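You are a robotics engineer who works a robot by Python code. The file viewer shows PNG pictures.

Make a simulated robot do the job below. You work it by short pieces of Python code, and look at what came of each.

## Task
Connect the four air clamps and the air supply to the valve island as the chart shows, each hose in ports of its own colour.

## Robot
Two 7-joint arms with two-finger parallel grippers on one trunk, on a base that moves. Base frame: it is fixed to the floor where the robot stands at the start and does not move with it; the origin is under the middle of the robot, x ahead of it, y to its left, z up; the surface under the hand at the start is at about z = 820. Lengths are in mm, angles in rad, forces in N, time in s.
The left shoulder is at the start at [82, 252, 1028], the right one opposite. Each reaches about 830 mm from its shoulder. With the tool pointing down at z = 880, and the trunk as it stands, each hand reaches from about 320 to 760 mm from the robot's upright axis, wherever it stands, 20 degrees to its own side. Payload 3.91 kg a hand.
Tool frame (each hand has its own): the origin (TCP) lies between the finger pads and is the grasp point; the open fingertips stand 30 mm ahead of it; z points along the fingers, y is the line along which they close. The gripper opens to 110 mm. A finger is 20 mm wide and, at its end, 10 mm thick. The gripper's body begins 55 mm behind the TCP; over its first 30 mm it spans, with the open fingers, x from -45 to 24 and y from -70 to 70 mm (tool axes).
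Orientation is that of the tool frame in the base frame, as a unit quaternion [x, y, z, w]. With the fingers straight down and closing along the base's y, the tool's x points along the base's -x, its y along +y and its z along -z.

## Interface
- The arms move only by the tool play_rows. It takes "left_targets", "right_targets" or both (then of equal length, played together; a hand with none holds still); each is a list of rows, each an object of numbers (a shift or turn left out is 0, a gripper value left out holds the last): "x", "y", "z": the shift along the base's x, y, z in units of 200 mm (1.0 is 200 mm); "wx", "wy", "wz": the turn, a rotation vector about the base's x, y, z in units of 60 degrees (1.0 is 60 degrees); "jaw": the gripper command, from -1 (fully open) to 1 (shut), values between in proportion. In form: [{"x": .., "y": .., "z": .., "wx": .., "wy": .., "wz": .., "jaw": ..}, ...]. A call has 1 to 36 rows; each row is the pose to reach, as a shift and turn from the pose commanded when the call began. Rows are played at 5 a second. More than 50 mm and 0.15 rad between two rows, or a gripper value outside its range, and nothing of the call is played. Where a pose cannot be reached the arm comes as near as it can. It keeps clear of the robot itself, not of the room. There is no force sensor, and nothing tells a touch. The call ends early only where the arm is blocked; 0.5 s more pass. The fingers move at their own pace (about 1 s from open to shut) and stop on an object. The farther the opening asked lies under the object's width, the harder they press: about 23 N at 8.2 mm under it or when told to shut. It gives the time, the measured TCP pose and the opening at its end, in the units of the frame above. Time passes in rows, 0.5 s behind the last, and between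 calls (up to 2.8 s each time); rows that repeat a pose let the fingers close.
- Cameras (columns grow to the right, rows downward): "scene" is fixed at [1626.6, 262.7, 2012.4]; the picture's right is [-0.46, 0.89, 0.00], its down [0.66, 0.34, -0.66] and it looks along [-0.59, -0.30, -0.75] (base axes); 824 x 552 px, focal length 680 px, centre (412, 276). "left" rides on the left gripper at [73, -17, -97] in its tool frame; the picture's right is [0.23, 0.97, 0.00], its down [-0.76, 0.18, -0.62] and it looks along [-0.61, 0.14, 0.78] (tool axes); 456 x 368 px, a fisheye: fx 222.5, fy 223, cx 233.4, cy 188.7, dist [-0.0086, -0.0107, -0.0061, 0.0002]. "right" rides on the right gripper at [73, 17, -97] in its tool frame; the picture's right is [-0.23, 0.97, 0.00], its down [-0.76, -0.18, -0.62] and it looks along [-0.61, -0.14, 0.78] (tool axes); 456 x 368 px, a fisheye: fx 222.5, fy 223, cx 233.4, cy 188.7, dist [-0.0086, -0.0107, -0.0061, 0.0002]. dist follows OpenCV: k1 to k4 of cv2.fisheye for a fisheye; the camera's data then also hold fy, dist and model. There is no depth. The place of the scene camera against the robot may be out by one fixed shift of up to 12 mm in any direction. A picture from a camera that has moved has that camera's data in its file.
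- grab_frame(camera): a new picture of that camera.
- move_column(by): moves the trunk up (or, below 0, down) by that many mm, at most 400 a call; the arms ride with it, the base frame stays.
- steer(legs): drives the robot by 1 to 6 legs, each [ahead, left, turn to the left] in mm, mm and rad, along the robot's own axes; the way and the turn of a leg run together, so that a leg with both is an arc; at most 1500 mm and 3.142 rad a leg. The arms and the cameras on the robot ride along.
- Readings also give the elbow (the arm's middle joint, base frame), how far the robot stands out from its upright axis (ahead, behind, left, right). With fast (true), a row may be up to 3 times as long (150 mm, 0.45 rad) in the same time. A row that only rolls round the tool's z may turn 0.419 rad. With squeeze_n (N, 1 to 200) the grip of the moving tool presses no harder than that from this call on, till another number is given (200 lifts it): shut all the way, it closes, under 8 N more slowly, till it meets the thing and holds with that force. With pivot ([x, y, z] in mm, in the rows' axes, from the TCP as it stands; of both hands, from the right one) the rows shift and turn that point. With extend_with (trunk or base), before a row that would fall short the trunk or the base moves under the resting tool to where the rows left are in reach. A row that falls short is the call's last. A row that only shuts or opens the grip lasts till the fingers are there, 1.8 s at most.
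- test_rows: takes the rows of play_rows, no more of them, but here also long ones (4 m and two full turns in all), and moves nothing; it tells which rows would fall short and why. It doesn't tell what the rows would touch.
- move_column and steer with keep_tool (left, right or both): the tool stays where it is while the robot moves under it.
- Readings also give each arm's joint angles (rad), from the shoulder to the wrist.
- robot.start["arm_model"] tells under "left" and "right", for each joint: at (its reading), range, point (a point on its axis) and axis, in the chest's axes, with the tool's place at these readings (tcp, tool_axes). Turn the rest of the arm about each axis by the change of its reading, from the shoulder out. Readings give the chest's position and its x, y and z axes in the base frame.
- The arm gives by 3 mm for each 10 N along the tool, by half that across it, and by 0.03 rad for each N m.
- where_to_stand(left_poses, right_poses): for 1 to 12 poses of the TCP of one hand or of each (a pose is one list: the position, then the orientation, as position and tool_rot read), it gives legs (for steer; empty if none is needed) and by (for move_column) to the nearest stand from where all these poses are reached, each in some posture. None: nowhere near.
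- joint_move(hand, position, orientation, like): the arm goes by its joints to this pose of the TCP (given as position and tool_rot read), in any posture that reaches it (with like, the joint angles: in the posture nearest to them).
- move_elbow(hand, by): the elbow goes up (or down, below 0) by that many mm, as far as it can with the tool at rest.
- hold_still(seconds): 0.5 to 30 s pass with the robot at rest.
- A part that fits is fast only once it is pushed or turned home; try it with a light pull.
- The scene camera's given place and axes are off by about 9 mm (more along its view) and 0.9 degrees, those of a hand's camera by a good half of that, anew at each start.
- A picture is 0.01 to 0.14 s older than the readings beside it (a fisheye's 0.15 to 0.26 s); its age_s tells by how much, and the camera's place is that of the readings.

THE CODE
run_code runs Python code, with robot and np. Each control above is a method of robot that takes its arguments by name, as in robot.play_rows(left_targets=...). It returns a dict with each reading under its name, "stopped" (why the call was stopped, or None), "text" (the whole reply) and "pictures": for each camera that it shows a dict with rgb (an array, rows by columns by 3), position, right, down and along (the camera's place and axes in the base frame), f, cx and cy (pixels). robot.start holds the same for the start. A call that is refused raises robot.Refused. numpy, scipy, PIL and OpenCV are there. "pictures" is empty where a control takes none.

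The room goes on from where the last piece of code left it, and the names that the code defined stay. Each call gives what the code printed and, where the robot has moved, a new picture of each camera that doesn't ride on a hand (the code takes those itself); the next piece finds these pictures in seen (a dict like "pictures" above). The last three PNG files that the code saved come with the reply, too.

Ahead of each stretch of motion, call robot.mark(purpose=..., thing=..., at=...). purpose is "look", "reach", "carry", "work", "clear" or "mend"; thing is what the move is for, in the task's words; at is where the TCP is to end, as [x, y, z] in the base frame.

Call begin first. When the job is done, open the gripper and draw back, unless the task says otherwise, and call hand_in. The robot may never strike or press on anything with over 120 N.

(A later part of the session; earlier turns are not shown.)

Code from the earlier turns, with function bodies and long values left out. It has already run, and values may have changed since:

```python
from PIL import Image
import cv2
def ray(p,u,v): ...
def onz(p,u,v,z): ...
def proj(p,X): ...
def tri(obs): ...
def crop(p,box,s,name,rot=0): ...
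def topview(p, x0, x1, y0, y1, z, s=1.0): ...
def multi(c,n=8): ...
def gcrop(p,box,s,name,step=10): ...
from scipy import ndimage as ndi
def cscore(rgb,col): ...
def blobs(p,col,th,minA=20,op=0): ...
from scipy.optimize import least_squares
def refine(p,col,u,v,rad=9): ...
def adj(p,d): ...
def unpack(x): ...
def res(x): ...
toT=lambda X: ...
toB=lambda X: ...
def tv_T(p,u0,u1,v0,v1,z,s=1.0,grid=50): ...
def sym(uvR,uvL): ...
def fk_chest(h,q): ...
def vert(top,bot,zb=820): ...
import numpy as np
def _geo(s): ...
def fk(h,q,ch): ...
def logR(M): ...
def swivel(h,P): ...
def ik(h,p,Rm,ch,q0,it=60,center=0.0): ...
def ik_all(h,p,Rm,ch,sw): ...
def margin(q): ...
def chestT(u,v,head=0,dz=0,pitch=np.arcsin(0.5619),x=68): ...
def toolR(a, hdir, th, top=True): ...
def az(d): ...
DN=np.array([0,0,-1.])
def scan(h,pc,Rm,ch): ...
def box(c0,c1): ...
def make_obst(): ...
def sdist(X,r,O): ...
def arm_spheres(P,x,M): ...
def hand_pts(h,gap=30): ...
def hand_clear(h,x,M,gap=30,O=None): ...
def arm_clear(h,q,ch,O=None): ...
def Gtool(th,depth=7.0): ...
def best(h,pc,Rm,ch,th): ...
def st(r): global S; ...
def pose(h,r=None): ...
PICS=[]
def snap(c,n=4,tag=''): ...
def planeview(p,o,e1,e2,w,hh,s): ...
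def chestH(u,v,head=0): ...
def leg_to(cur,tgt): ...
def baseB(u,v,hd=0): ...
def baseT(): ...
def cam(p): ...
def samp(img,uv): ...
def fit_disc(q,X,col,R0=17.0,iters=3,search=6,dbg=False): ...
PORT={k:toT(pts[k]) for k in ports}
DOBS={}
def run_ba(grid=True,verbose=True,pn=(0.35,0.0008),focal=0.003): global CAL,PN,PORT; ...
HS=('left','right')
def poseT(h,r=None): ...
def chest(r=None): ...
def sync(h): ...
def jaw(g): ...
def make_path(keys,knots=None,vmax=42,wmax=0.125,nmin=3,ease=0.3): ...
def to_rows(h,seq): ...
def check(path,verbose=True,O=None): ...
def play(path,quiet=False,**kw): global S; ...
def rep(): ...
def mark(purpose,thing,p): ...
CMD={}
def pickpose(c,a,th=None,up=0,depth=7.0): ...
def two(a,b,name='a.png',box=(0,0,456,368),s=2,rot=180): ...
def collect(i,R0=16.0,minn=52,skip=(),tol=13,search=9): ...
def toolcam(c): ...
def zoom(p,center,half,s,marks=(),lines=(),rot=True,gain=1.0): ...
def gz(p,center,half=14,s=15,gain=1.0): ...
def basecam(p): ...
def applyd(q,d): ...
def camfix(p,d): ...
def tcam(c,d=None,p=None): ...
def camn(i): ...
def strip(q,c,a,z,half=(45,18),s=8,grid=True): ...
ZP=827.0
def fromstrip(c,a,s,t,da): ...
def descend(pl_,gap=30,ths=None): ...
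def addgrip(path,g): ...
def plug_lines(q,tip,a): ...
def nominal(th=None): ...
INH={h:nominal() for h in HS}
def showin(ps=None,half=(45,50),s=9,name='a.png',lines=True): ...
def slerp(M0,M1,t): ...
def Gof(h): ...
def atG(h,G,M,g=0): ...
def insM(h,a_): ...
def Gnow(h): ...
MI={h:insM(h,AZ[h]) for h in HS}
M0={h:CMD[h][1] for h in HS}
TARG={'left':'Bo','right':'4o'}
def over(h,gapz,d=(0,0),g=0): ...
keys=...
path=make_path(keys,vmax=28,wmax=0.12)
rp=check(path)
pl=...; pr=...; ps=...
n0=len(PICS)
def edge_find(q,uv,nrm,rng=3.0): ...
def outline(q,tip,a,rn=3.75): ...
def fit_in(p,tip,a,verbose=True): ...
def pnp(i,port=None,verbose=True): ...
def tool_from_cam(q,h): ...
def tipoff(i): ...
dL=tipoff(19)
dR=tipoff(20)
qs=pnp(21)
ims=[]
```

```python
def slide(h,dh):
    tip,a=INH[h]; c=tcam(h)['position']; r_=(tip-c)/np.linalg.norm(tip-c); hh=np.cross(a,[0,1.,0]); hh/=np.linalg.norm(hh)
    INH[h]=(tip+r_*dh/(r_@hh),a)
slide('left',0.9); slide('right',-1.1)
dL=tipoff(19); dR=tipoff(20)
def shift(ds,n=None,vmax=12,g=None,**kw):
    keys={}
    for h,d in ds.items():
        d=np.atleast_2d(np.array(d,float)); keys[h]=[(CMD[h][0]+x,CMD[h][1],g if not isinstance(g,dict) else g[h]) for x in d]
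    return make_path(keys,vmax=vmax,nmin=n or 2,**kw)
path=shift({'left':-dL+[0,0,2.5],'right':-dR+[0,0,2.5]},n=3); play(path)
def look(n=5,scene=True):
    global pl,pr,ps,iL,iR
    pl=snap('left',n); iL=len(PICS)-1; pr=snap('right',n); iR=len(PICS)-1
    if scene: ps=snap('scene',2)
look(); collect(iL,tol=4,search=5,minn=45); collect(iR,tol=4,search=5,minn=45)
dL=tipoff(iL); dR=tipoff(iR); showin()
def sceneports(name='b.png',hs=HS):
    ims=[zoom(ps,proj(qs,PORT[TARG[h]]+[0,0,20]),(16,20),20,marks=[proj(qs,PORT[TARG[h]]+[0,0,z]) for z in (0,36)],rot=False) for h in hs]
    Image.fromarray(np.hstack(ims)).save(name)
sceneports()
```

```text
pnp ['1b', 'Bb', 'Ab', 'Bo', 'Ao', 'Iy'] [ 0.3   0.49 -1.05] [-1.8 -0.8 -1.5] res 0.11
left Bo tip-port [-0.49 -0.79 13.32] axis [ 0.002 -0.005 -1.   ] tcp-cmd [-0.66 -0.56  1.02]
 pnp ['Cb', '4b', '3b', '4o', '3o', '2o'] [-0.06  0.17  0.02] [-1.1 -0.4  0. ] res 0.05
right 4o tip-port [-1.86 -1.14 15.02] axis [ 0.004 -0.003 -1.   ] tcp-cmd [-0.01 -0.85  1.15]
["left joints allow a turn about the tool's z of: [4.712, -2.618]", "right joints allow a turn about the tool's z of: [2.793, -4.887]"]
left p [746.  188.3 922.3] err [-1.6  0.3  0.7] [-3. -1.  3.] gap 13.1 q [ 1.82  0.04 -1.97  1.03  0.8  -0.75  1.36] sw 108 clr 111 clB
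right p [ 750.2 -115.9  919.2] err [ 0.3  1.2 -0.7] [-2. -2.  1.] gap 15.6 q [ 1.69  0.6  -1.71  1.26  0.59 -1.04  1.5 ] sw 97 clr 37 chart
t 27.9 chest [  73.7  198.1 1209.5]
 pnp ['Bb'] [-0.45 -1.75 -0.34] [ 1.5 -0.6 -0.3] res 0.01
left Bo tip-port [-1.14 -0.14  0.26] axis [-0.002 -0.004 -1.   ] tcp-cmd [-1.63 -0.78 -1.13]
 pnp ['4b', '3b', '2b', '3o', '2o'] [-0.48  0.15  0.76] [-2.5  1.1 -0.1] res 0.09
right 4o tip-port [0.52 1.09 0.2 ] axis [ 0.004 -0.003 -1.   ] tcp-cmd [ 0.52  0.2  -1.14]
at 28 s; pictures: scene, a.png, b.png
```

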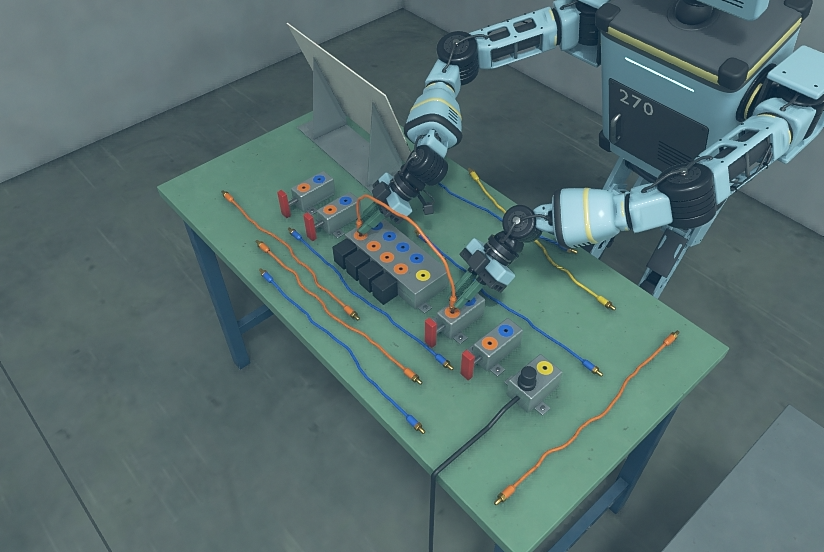

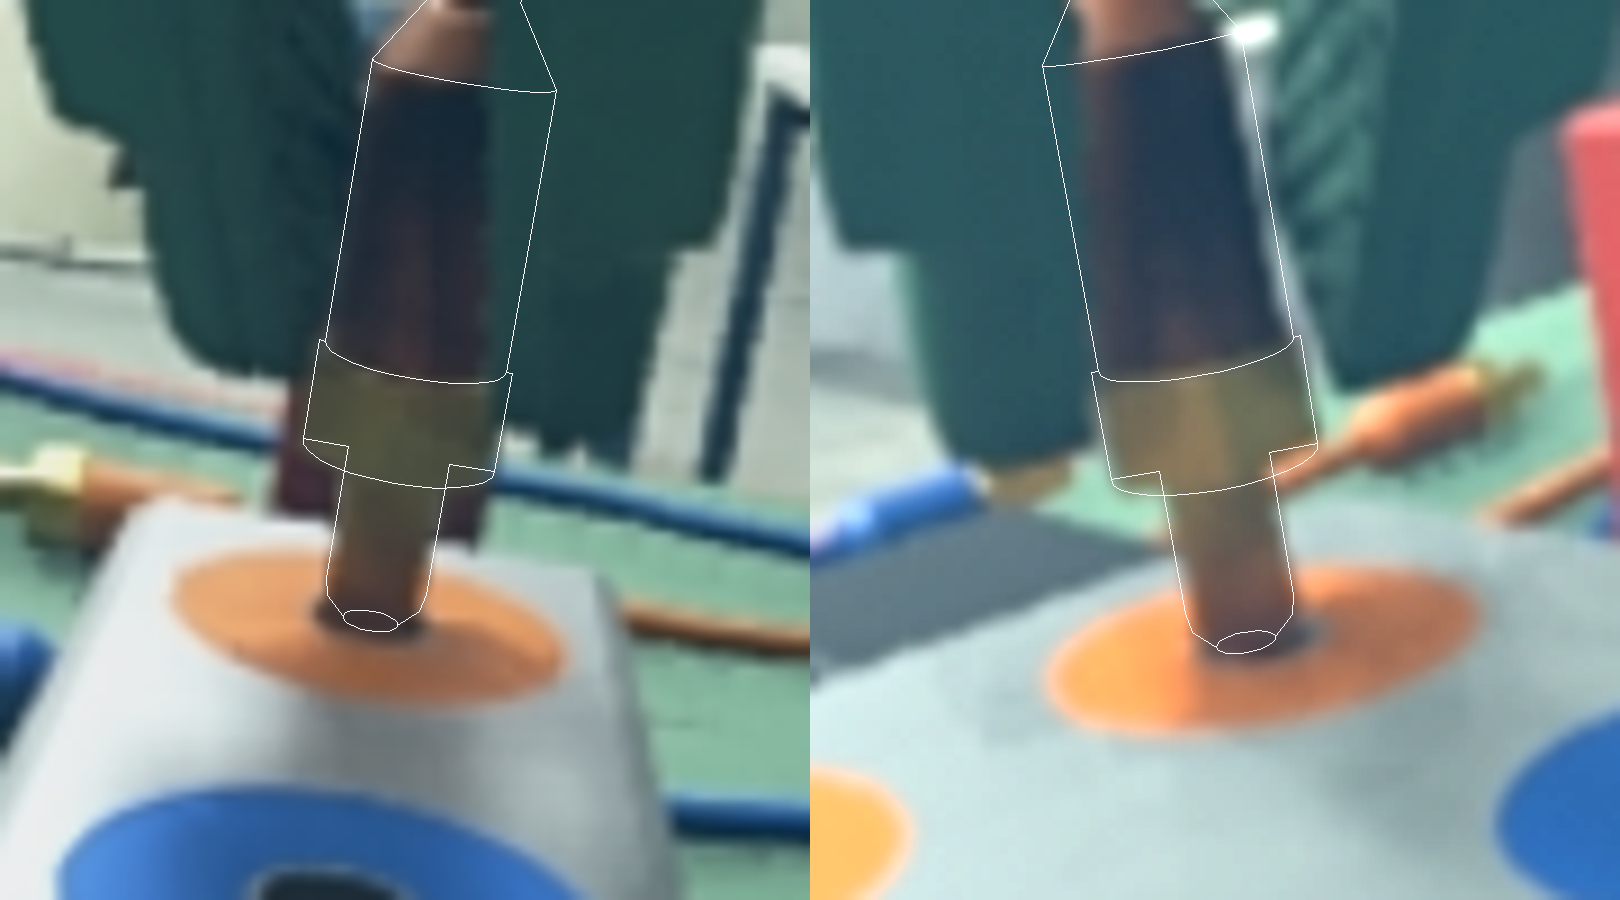

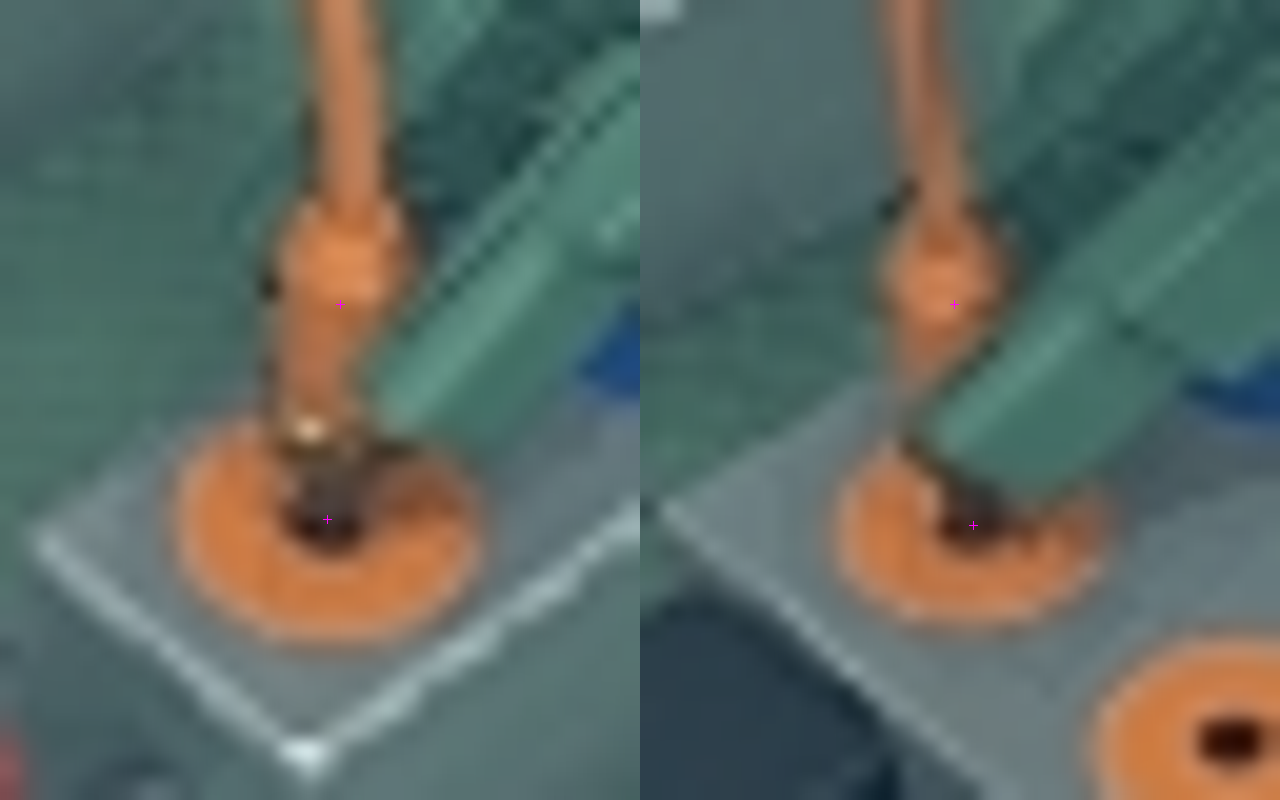

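```python
mark('work','orange hose',CMD['right'][0]-[0,0,15])
path=shift({'left':[[0.5,0.1,-0.5],[0.5,0.1,-5]],'right':[[-0.4,-1.0,-0.5],[-0.4,-1.0,-5]]},n=4,vmax=3); play(path)
def meas(tol=4):
    global dL,dR
    look(); collect(iL,tol=tol,search=5,minn=45); collect(iR,tol=tol,search=5,minn=45)
    dL=tipoff(iL); dR=tipoff(iR); showin()
meas(); print([p['age_s'] for p in (pl,pr)])
```

```text
["left joints allow a turn about the tool's z of: [4.712, -2.618]", "right joints allow a turn about the tool's z of: [2.793, -4.887]"]
left p [746.5 188.1 919.2] err [-1.6  0.   2.6] [-2. -6.  2.] gap 13.1 q [ 1.8   0.03 -1.97  1.01  0.79 -0.75  1.36] sw 108 clr 107 clB
right p [ 749.7 -117.5  915.6] err [0.2 0.6 0.7] [-5. -6. -1.] gap 15.6 q [ 1.69  0.6  -1.71  1.25  0.58 -1.03  1.5 ] sw 97 clr 36 chart
t 28.9 chest [  73.3  198.4 1209.6]
left Bo tip-port [ 0.19  0.53 -0.46] axis [ 0.006 -0.002 -1.   ] tcp-cmd [-1.16 -0.3   2.97]
 pnp ['4b', '3b', '2b', '3o', '2o'] [-0.41 -0.8   0.65] [1.2 0.1 0.9] res 0.08
right 4o tip-port [-0.16  0.31 -3.13] axis [ 0.006 -0.004 -1.   ] tcp-cmd [0.14 0.43 0.49]
[0.212, 0.248]
at 29 s; pictures: scene, a.png
```

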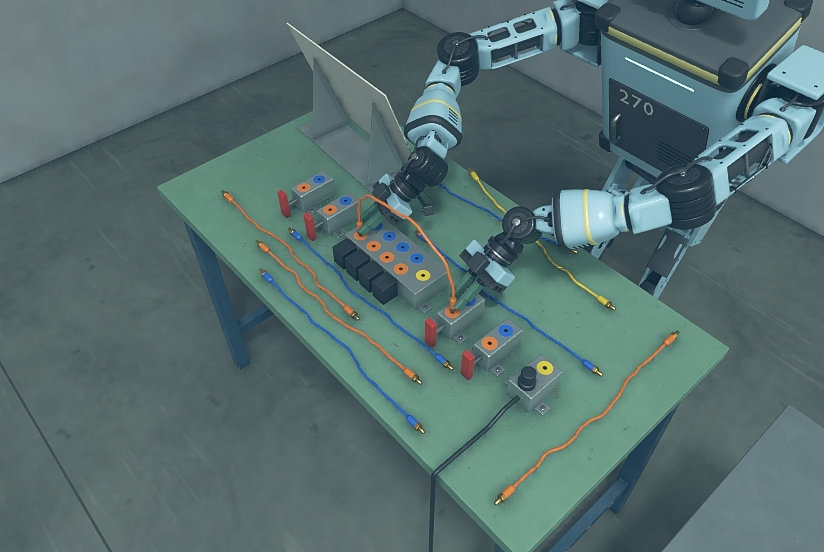

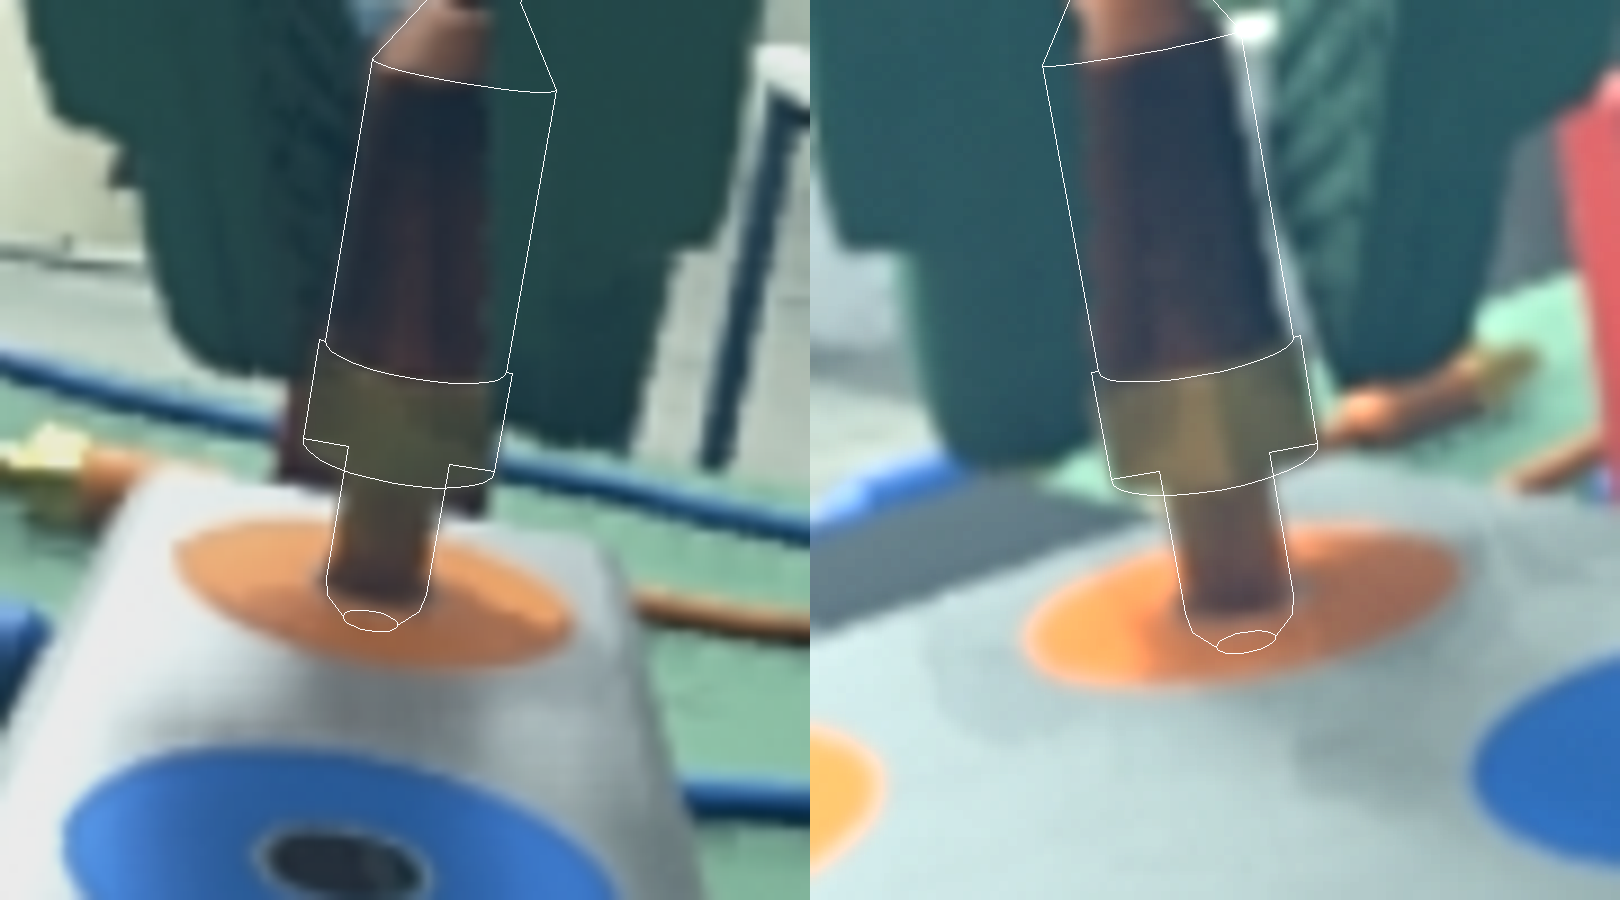

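```python
vis2=r'''
def fit_disc(q,X,col,R0=16.0,iters=3,search=6,dbg=False):
    f32=q['rgb'].astype(float); lum=f32.mean(2); s=cscore(q['rgb'],col); X=np.array(X,float)
    H,W=s.shape; c=proj(q,X)
    if not(6<c[0]<W-6 and 6<c[1]<H-6): return None
    ang=np.linspace(0,2*np.pi,72,endpoint=False); dirs=np.stack([np.cos(ang),np.sin(ang),0*ang],1)
    for it in range(iters):
        rr=np.arange(max(R0-search-2,6),R0+search+0.01,0.2)
        G=X+dirs[:,None]*rr[None,:,None]; uv=proj(q,G.reshape(-1,3)).reshape(72,-1,2)
        v=samp(s,uv); l=samp(lum,uv); vn=v/(l+15)
        hi=np.percentile(vn[:,:12].max(1),70)
        if hi<0.15: return None
        pts=[]
        for i in range(72):
            j0=int(vn[i,:len(rr)//2].argmax()); h=vn[i,j0]
            if h<0.7*hi: continue
            k=np.nonzero(vn[i,j0:]<0.4*h)[0]
            if not len(k): continue
            j=j0+k[0]; pxmm=np.linalg.norm(uv[i,-1]-uv[i,0])/(rr[-1]-rr[0]); w=int(np.clip(2.0/pxmm/0.2,6,22))
            a,b=max(j-w,0),min(j+w,len(rr)-1); vi=v[i]; top=vi[a:j].max(); lo=vi[j:b+1].min()
            if vn[i,j:b+1].min()>0.3*hi or l[i,b]<0.62*l[i,a]: continue
            a+=int(vi[a:j].argmax()); m=(top+lo)/2; jj=a+np.nonzero(vi[a:]<m)[0][0]
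            if jj==0: continue
            r_=rr[jj-1]+0.2*(vi[jj-1]-m)/(vi[jj-1]-vi[jj]); pts.append((X+dirs[i]*r_)[:2])
        if len(pts)<24: return None
        pts=np.array(pts)
        f=least_squares(lambda x:np.r_[np.linalg.norm(pts-x[:2],axis=1)-x[2],(x[2]-15.7)*0.7],[X[0],X[1],R0],loss='cauchy',f_scale=0.35)
        X=np.array([f.x[0],f.x[1],X[2]]); search=max(4,search-2)
    inl=np.abs(f.fun[:-1])<0.8
    return dict(X=X,r=f.x[2],n=int(inl.sum()),sd=float(np.std(f.fun[:-1][inl])) if inl.any() else 9,uv=proj(q,X),pts=pts)
'''
exec(vis2); open('vis2.py','w').write(vis2)
def collect(i,R0=16.0,minn=45,skip=(),tol=9,search=8):
    p=PICS[i]; q=cam(p); o={}
    for k,X in PORT.items():
        if k in skip: continue
        d=X-q['position']; D=np.linalg.norm(d); d/=D
        if d@q['along']<0.5 or -d[2]<0.2: continue
        f=fit_disc(q,X,k[1],R0,iters=4,search=search)
        if f and f['n']>=minn and abs(f['r']-15.7)<1.0 and np.linalg.norm(f['X']-X)<tol: o[k]=(f['uv'],0.15 if f['n']>66 else 0.3 if f['n']>54 else 0.5)
    DOBS[i]=o; return list(o)
def meas(hs=HS,n=5):
    global dL,dR
    look(n); D={}
    for h,i in (('left',iL),('right',iR)):
        if h in hs: collect(i,minn=36); D[h]=tipoff(i)
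    dL=D.get('left'); dR=D.get('right'); showin(); return D
for i in (19,20,22,23,iL,iR): collect(i,minn=36); tipoff(i)
path=shift({'left':[0,0,-7],'right':[0,0,-7]},n=4,vmax=3); play(path); meas()
```

```text
pnp ['1b', 'Bb', 'Ab', '3o', '2o', '1o', 'Bo', 'Ao', 'Iy'] [ 0.02  0.39 -1.13] [-2.4  0.  -0.9] res 0.08
left Bo tip-port [-0.55 -0.92 13.34] axis [ 0.002 -0.005 -1.   ] tcp-cmd [-1.74 -1.63 16.85]
 pnp ['Cb', '4b', '3b', 'Co', '4o', '3o', '2o'] [-0.09  0.09  0.  ] [-1.7 -0.2  0.4] res 0.06
right 4o tip-port [-1.85 -1.13 15.02] axis [ 0.005 -0.004 -1.   ] tcp-cmd [-1.5  -0.98 18.65]
 pnp ['1b', 'Bb', 'Ab', '2o', '1o', 'Bo', 'Ao', 'Iy'] [-0.48 -2.18 -0.35] [-2.2  0.1  0.5] res 0.09
left Bo tip-port [-0.98 -0.01  0.38] axis [ 0.002 -0.003 -1.   ] tcp-cmd [-2.14 -0.82  3.91]
 pnp ['Cb', '4b', '3b', '2b', '4o', '3o', '2o'] [-0.42 -0.01  0.68] [-3.9  0.6 -0.1] res 0.09
right 4o tip-port [0.49 1.08 0.24] axis [ 0.005 -0.004 -1.   ] tcp-cmd [0.85 1.25 3.88]
 pnp ['1b', 'Ab', '2o', '1o', 'Bo'] [ 0.05 -1.97 -0.37] [ 2.1 -0.6 -2. ] res 0.09
left Bo tip-port [-0.45  0.02 -2.67] axis [ 0.004 -0.004 -1.   ] tcp-cmd [-1.71 -0.69  0.8 ]
 pnp ['Cb', '4b', '3b', '2b', 'Co', '4o', '3o', '2o'] [-0.37 -0.9   0.7 ] [0.9 0.1 0.8] res 0.15
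right 4o tip-port [-0.08  0.32 -3.18] axis [ 0.006 -0.004 -1.   ] tcp-cmd [0.21 0.46 0.43]
["left joints allow a turn about the tool's z of: [4.712, -2.618]", "right joints allow a turn about the tool's z of: [2.793, -4.887]"]
left p [745.  188.1 912.8] err [-3.1  0.   3.2] [ -0. -10.   4.] gap 13.1 q [ 1.79  0.02 -1.97  1.    0.78 -0.74  1.37] sw 108 clr 102 clB
right p [ 749.  -117.4  911.9] err [-0.5  0.6  4. ] [ 3. -7.  1.] gap 15.6 q [ 1.68  0.6  -1.7   1.25  0.57 -1.02  1.51] sw 96 clr 37 chart
t 30.0 chest [  71.9  199.8 1209.3]
 pnp ['1b', 'Bb', 'Ab', '1o', 'Bo', 'Ao'] [-0.7  -1.72  0.11] [ 0.3  0.2 -0.5] res 0.08
left Bo tip-port [-0.53 -0.03 -7.82] axis [ 0.009 -0.001 -1.   ] tcp-cmd [-2.05 -0.94  2.54]
 pnp ['Cb', '4b', '3b', '2b', '4o', '3o', '2o'] [-0.21 -1.43  0.19] [-1.5  0.5 -1.1] res 0.17
right 4o tip-port [-0.65  0.53 -8.04] axis [ 0.007  0.001 -1.   ] tcp-cmd [-0.4   0.42  2.61]
at 30 s; pictures: scene, a.png
```

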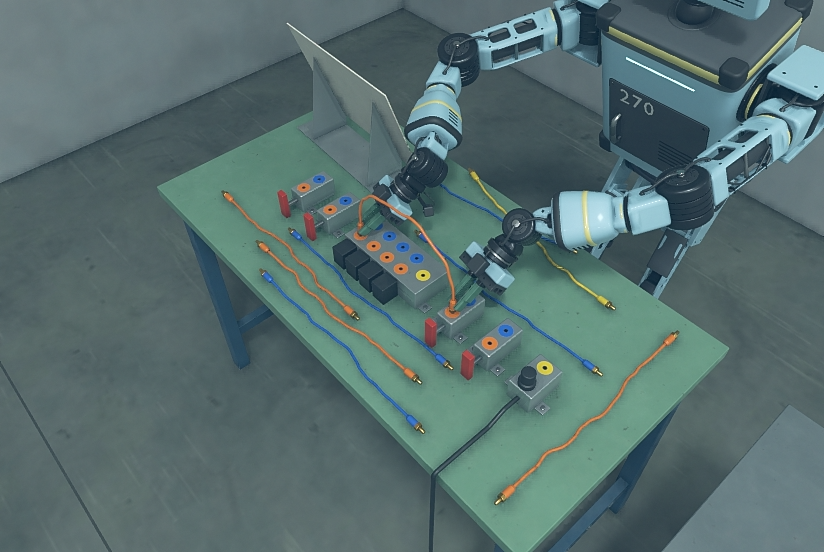

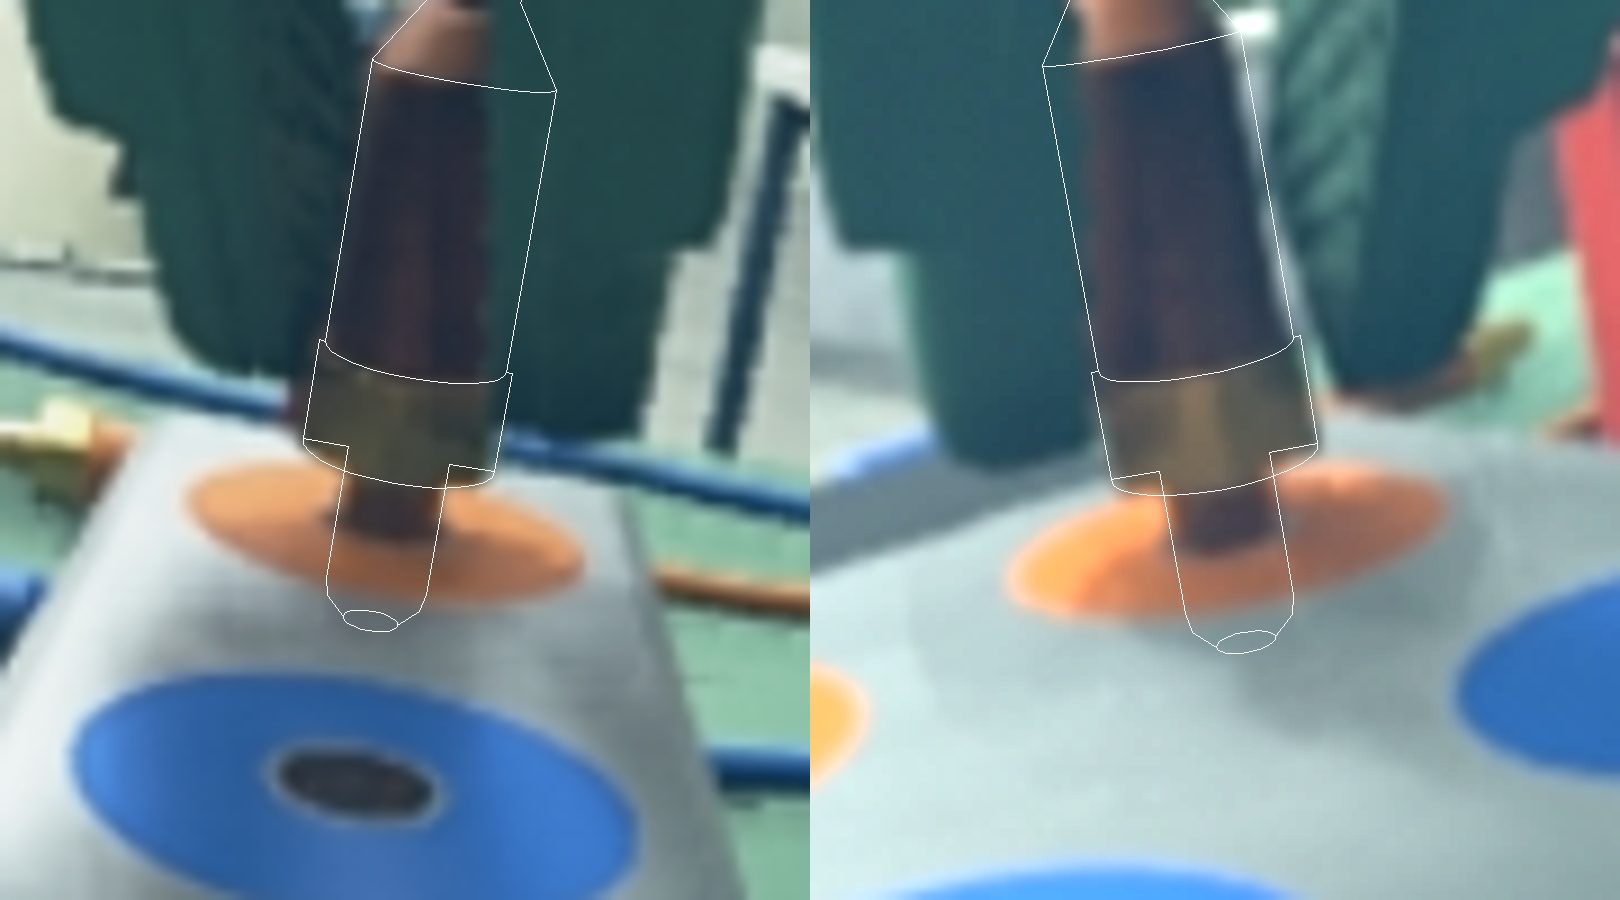

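```python
path=shift({'left':[0,0,-8],'right':[0,0,-8]},n=4,vmax=3); play(path); meas()
```

```text
["left joints allow a turn about the tool's z of: [4.712, -2.618]", "right joints allow a turn about the tool's z of: [2.793, -4.887]"]
left p [746.  188.8 907.2] err [-2.   0.7  5.6] [ -2. -12.   2.] gap 13.1 q [ 1.78  0.02 -1.97  0.98  0.76 -0.74  1.37] sw 107 clr 96 clB
right p [ 749.4 -118.3  906.3] err [-0.  -0.3  6.4] [ -1. -13.  -1.] gap 15.6 q [ 1.66  0.59 -1.7   1.23  0.56 -1.01  1.52] sw 96 clr 37 chart
t 31.1 chest [  71.4  199.7 1209.2]
 pnp ['1b', 'Bb', 'Ab', 'Bo', 'Ao', 'Iy'] [-1.14 -1.39 -0.85] [-1.8 -0.2 -0.9] res 0.10
left Bo tip-port [ -0.49  -0.06 -13.23] axis [ 0.014 -0.003 -1.   ] tcp-cmd [-2.2  -0.88  5.02]
 pnp ['4b', '3b', '2b', '4o', '3o', '2o'] [-0.03  0.41  0.22] [-1.7  0.8  1.3] res 0.08
right 4o tip-port [ -0.04   0.27 -11.3 ] axis [ 0.015 -0.001 -1.   ] tcp-cmd [-0.13  0.33  7.16]
at 31 s; pictures: scene, a.png
```

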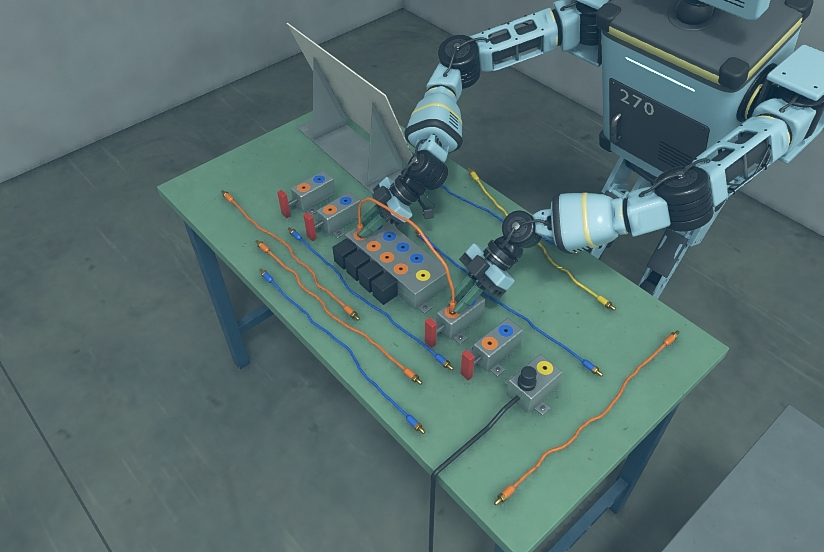

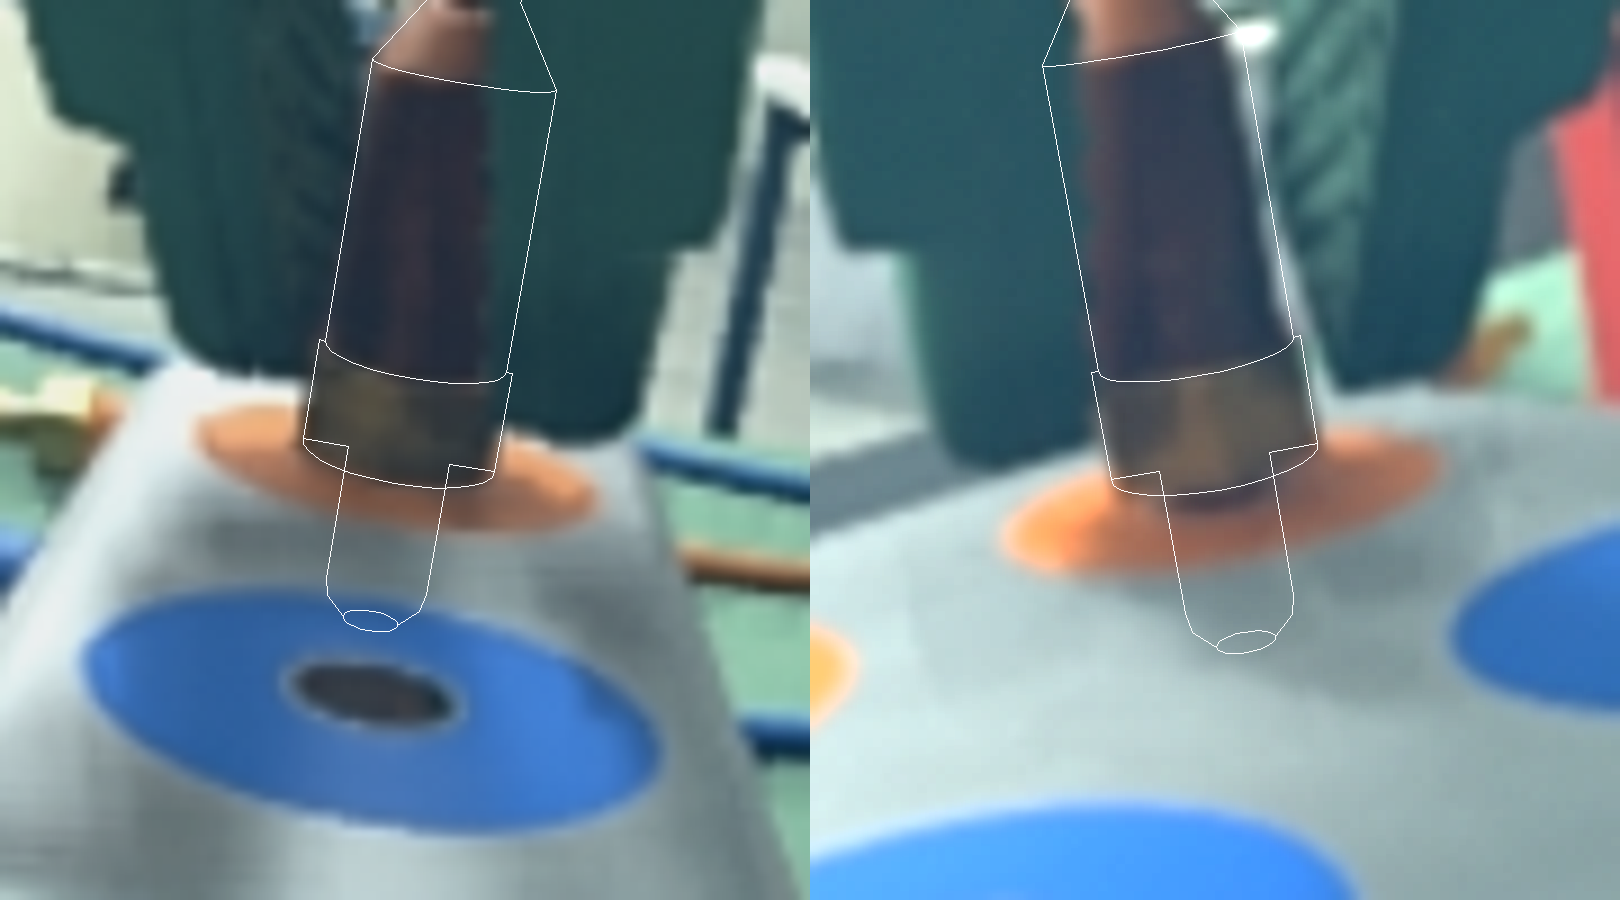

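```python
path=shift({'left':[0,0,-2.5],'right':[0,0,-4]},n=3,vmax=3); play(path); meas()
```

```text
["left joints allow a turn about the tool's z of: [4.712, -2.618]", "right joints allow a turn about the tool's z of: [2.793, -4.887]"]
left p [745.9 188.8 907.1] err [-2.1  0.7  8. ] [ -2. -14.   3.] gap 13.1 q [ 1.77  0.02 -1.96  0.98  0.76 -0.73  1.37] sw 107 clr 96 clB
right p [ 749.2 -118.3  905.9] err [-0.3 -0.2 10. ] [ -1. -16.  -3.] gap 15.6 q [ 1.66  0.59 -1.7   1.23  0.55 -1.01  1.52] sw 96 clr 36 chart
t 31.9 chest [  71.3  199.1 1209.7]
 pnp ['Ab', 'Bo', 'Ao'] [-0.77 -1.46  0.24] [ 0.9  0.  -1.4] res 0.10
left Bo tip-port [ -0.38   0.02 -13.86] axis [ 0.013 -0.004 -1.   ] tcp-cmd [-2.07 -0.77  6.9 ]
right 4o tip-port [ -0.31  -0.13 -12.  ] axis [ 0.016 -0.001 -1.   ] tcp-cmd [-0.42 -0.05 10.44]
at 32 s; pictures: scene, a.png
```

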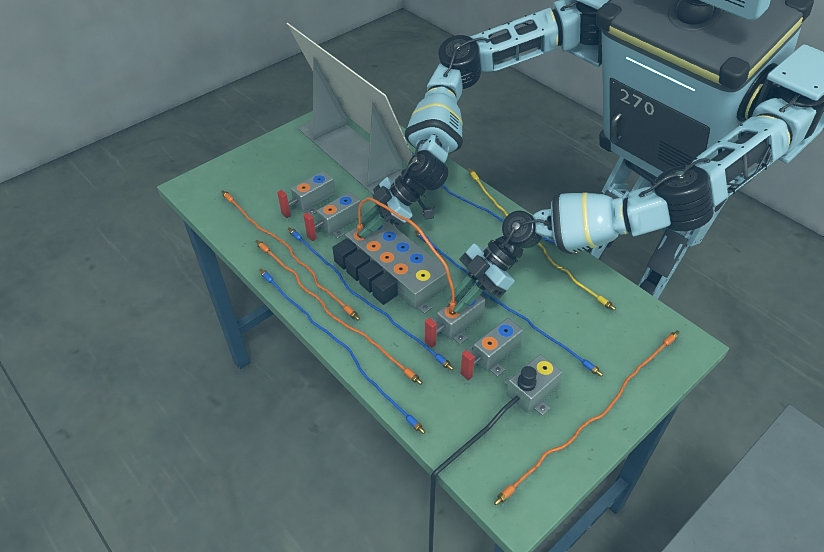

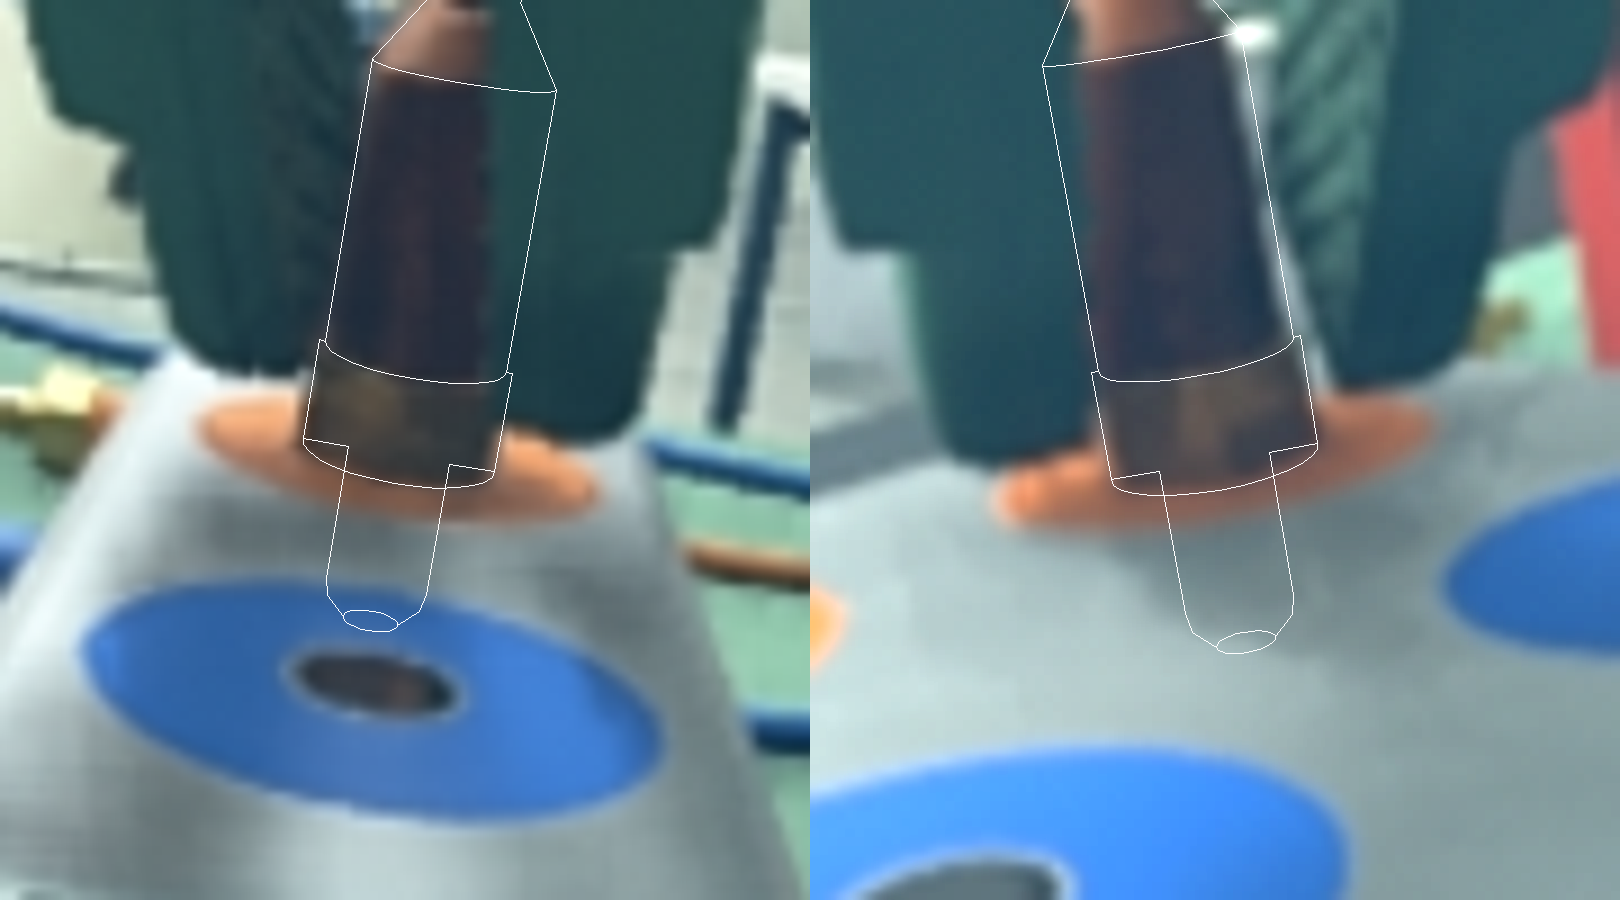

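```python
def hold(path,n=1):
    for h in path: path[h]=list(path[h])+[path[h][-1]]*n
    return path
zs={h:poseT(h)[0][2] for h in HS}
path=shift({'left':[0,0,8+4],'right':[0,0,10+4]},n=4,vmax=5); play(hold(path)); meas()
print({h:poseT(h)[0][2]-zs[h] for h in HS})
```

```text
["left joints allow a turn about the tool's z of: [4.712, -2.618]", "right joints allow a turn about the tool's z of: [2.793, -4.887]"]
left p [747.2 188.6 908.1] err [-0.8  0.5 -3. ] [ 4. 11.  4.] gap 13.1 q [ 1.79  0.02 -1.96  0.99  0.8  -0.75  1.34] sw 107 clr 97 clB
right p [ 750.5 -117.9  906.3] err [ 1.   0.1 -3.6] [10.  8.  1.] gap 15.6 q [ 1.67  0.6  -1.69  1.24  0.59 -1.02  1.49] sw 96 clr 33 chart
t 33.0 chest [  75.5  197.9 1208.3]
 pnp ['1b', '1o', 'Bo', 'Iy'] [-0.63 -1.78 -0.58] [ 1.2 -2.1 -0.5] res 0.19
left Bo tip-port [ -0.69   0.06 -13.87] axis [-0.012  0.003 -1.   ] tcp-cmd [-1.21 -1.05 -4.5 ]
 pnp ['4b', '3b', '2b', '4o', '3o', '2o'] [-0.81 -1.81  0.15] [-5.8  1.5 -0.2] res 0.10
right 4o tip-port [ -0.3    0.23 -14.4 ] axis [-0.004  0.005 -1.   ] tcp-cmd [ 0.44 -0.07 -5.5 ]
{'left': np.float64(1.0), 'right': np.float64(0.39999999999997726)}
at 33 s; pictures: scene, a.png
```

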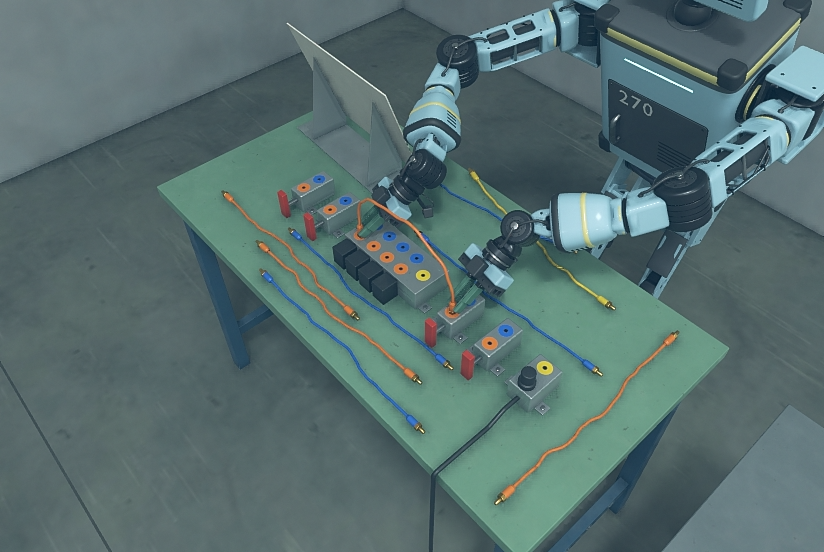

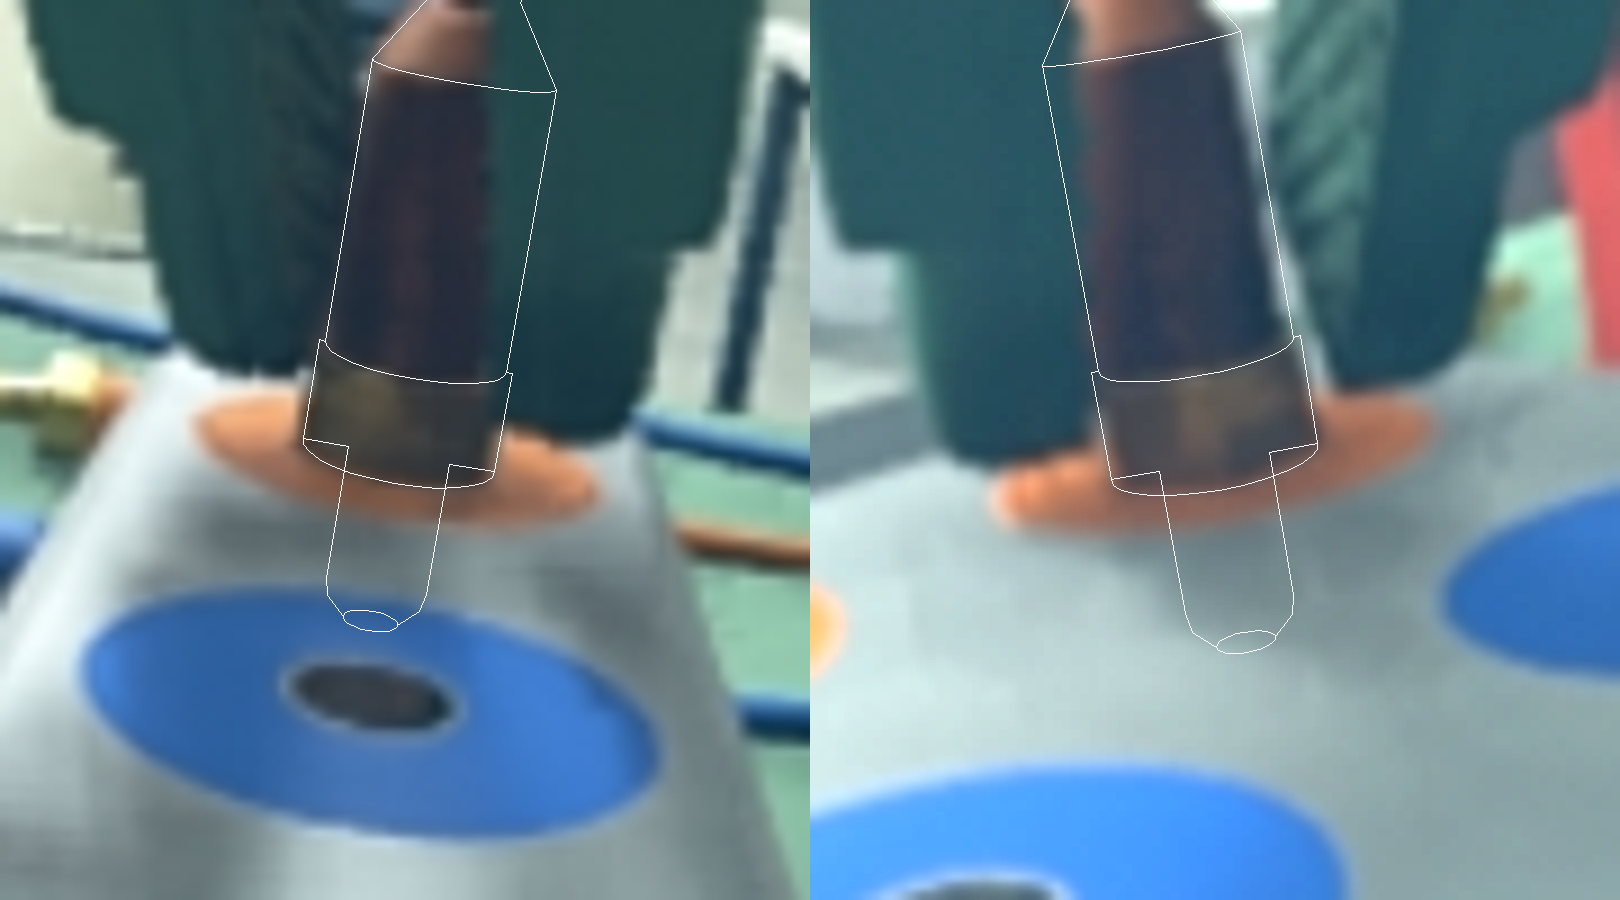

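```python
DONE={'4o','Bo'}
colA=[strip(camn(i),(455,526),180,ZP) for i in (10,8,6,0)]
colB=[strip(camn(i),(958,526),0,ZP) for i in (10,8,7,0)]
Image.fromarray(np.hstack([np.vstack(colA),np.vstack(colB)])).save('a.png')
th=48
tasks=(('nearR','right',(455,526,827),180,1),('farL','left',(958,526,827),0,1),('Ao','left',(770,293,893),-10,0),('2o','right',(770,-32,893),-10,0),('b2L','left',(632,450,829),90,1),('b2R','right',(635,-52,829),-90,1),('Ab','left',(722,293,893),-10,0),('2b','right',(722,-32,893),-10,0))
for u0,v0,hd in ((170,300,0),(190,330,0),(210,330,0),(190,380,0),(190,300,0.15),(210,280,0.15),(190,330,0.2),(170,380,0.15)):
    ch=chestH(u0,v0,hd)
    print(u0,v0,hd,' '.join(f"{nm}:{(lambda b:'%d-%d'%b[:2] if b else 'X')(best(h,pc,toolR(az(a),DN,th,False) if k else toolR(DN,az(a),th,False),ch,th))}" for nm,h,pc,a,k in tasks))
```

```text
170 300 0 nearR:X farL:40-140 Ao:30-140 2o:60-120 b2L:100-130 b2R:100-130 Ab:30-140 2b:70-120
190 330 0 nearR:X farL:30-130 Ao:30-140 2o:70-120 b2L:100-130 b2R:100-120 Ab:30-140 2b:80-120
210 330 0 nearR:X farL:30-130 Ao:30-140 2o:80-120 b2L:100-130 b2R:100-120 Ab:30-140 2b:90-110
190 380 0 nearR:40-100 farL:30-130 Ao:30-140 2o:80-120 b2L:100-130 b2R:90-120 Ab:30-140 2b:90-110
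190 300 0.15 nearR:X farL:X Ao:30-140 2o:90-110 b2L:100-130 b2R:100-120 Ab:30-140 2b:100-110
210 280 0.15 nearR:X farL:40-130 Ao:30-140 2o:90-110 b2L:100-130 b2R:120-120 Ab:30-140 2b:90-110
190 330 0.2 nearR:30-120 farL:X Ao:30-130 2o:100-110 b2L:100-120 b2R:100-120 Ab:30-130 2b:110-110
170 380 0.15 nearR:40-130 farL:X Ao:30-120 2o:100-110 b2L:X b2R:90-120 Ab:30-120 2b:110-110
at 33 s; pictures: a.png
```

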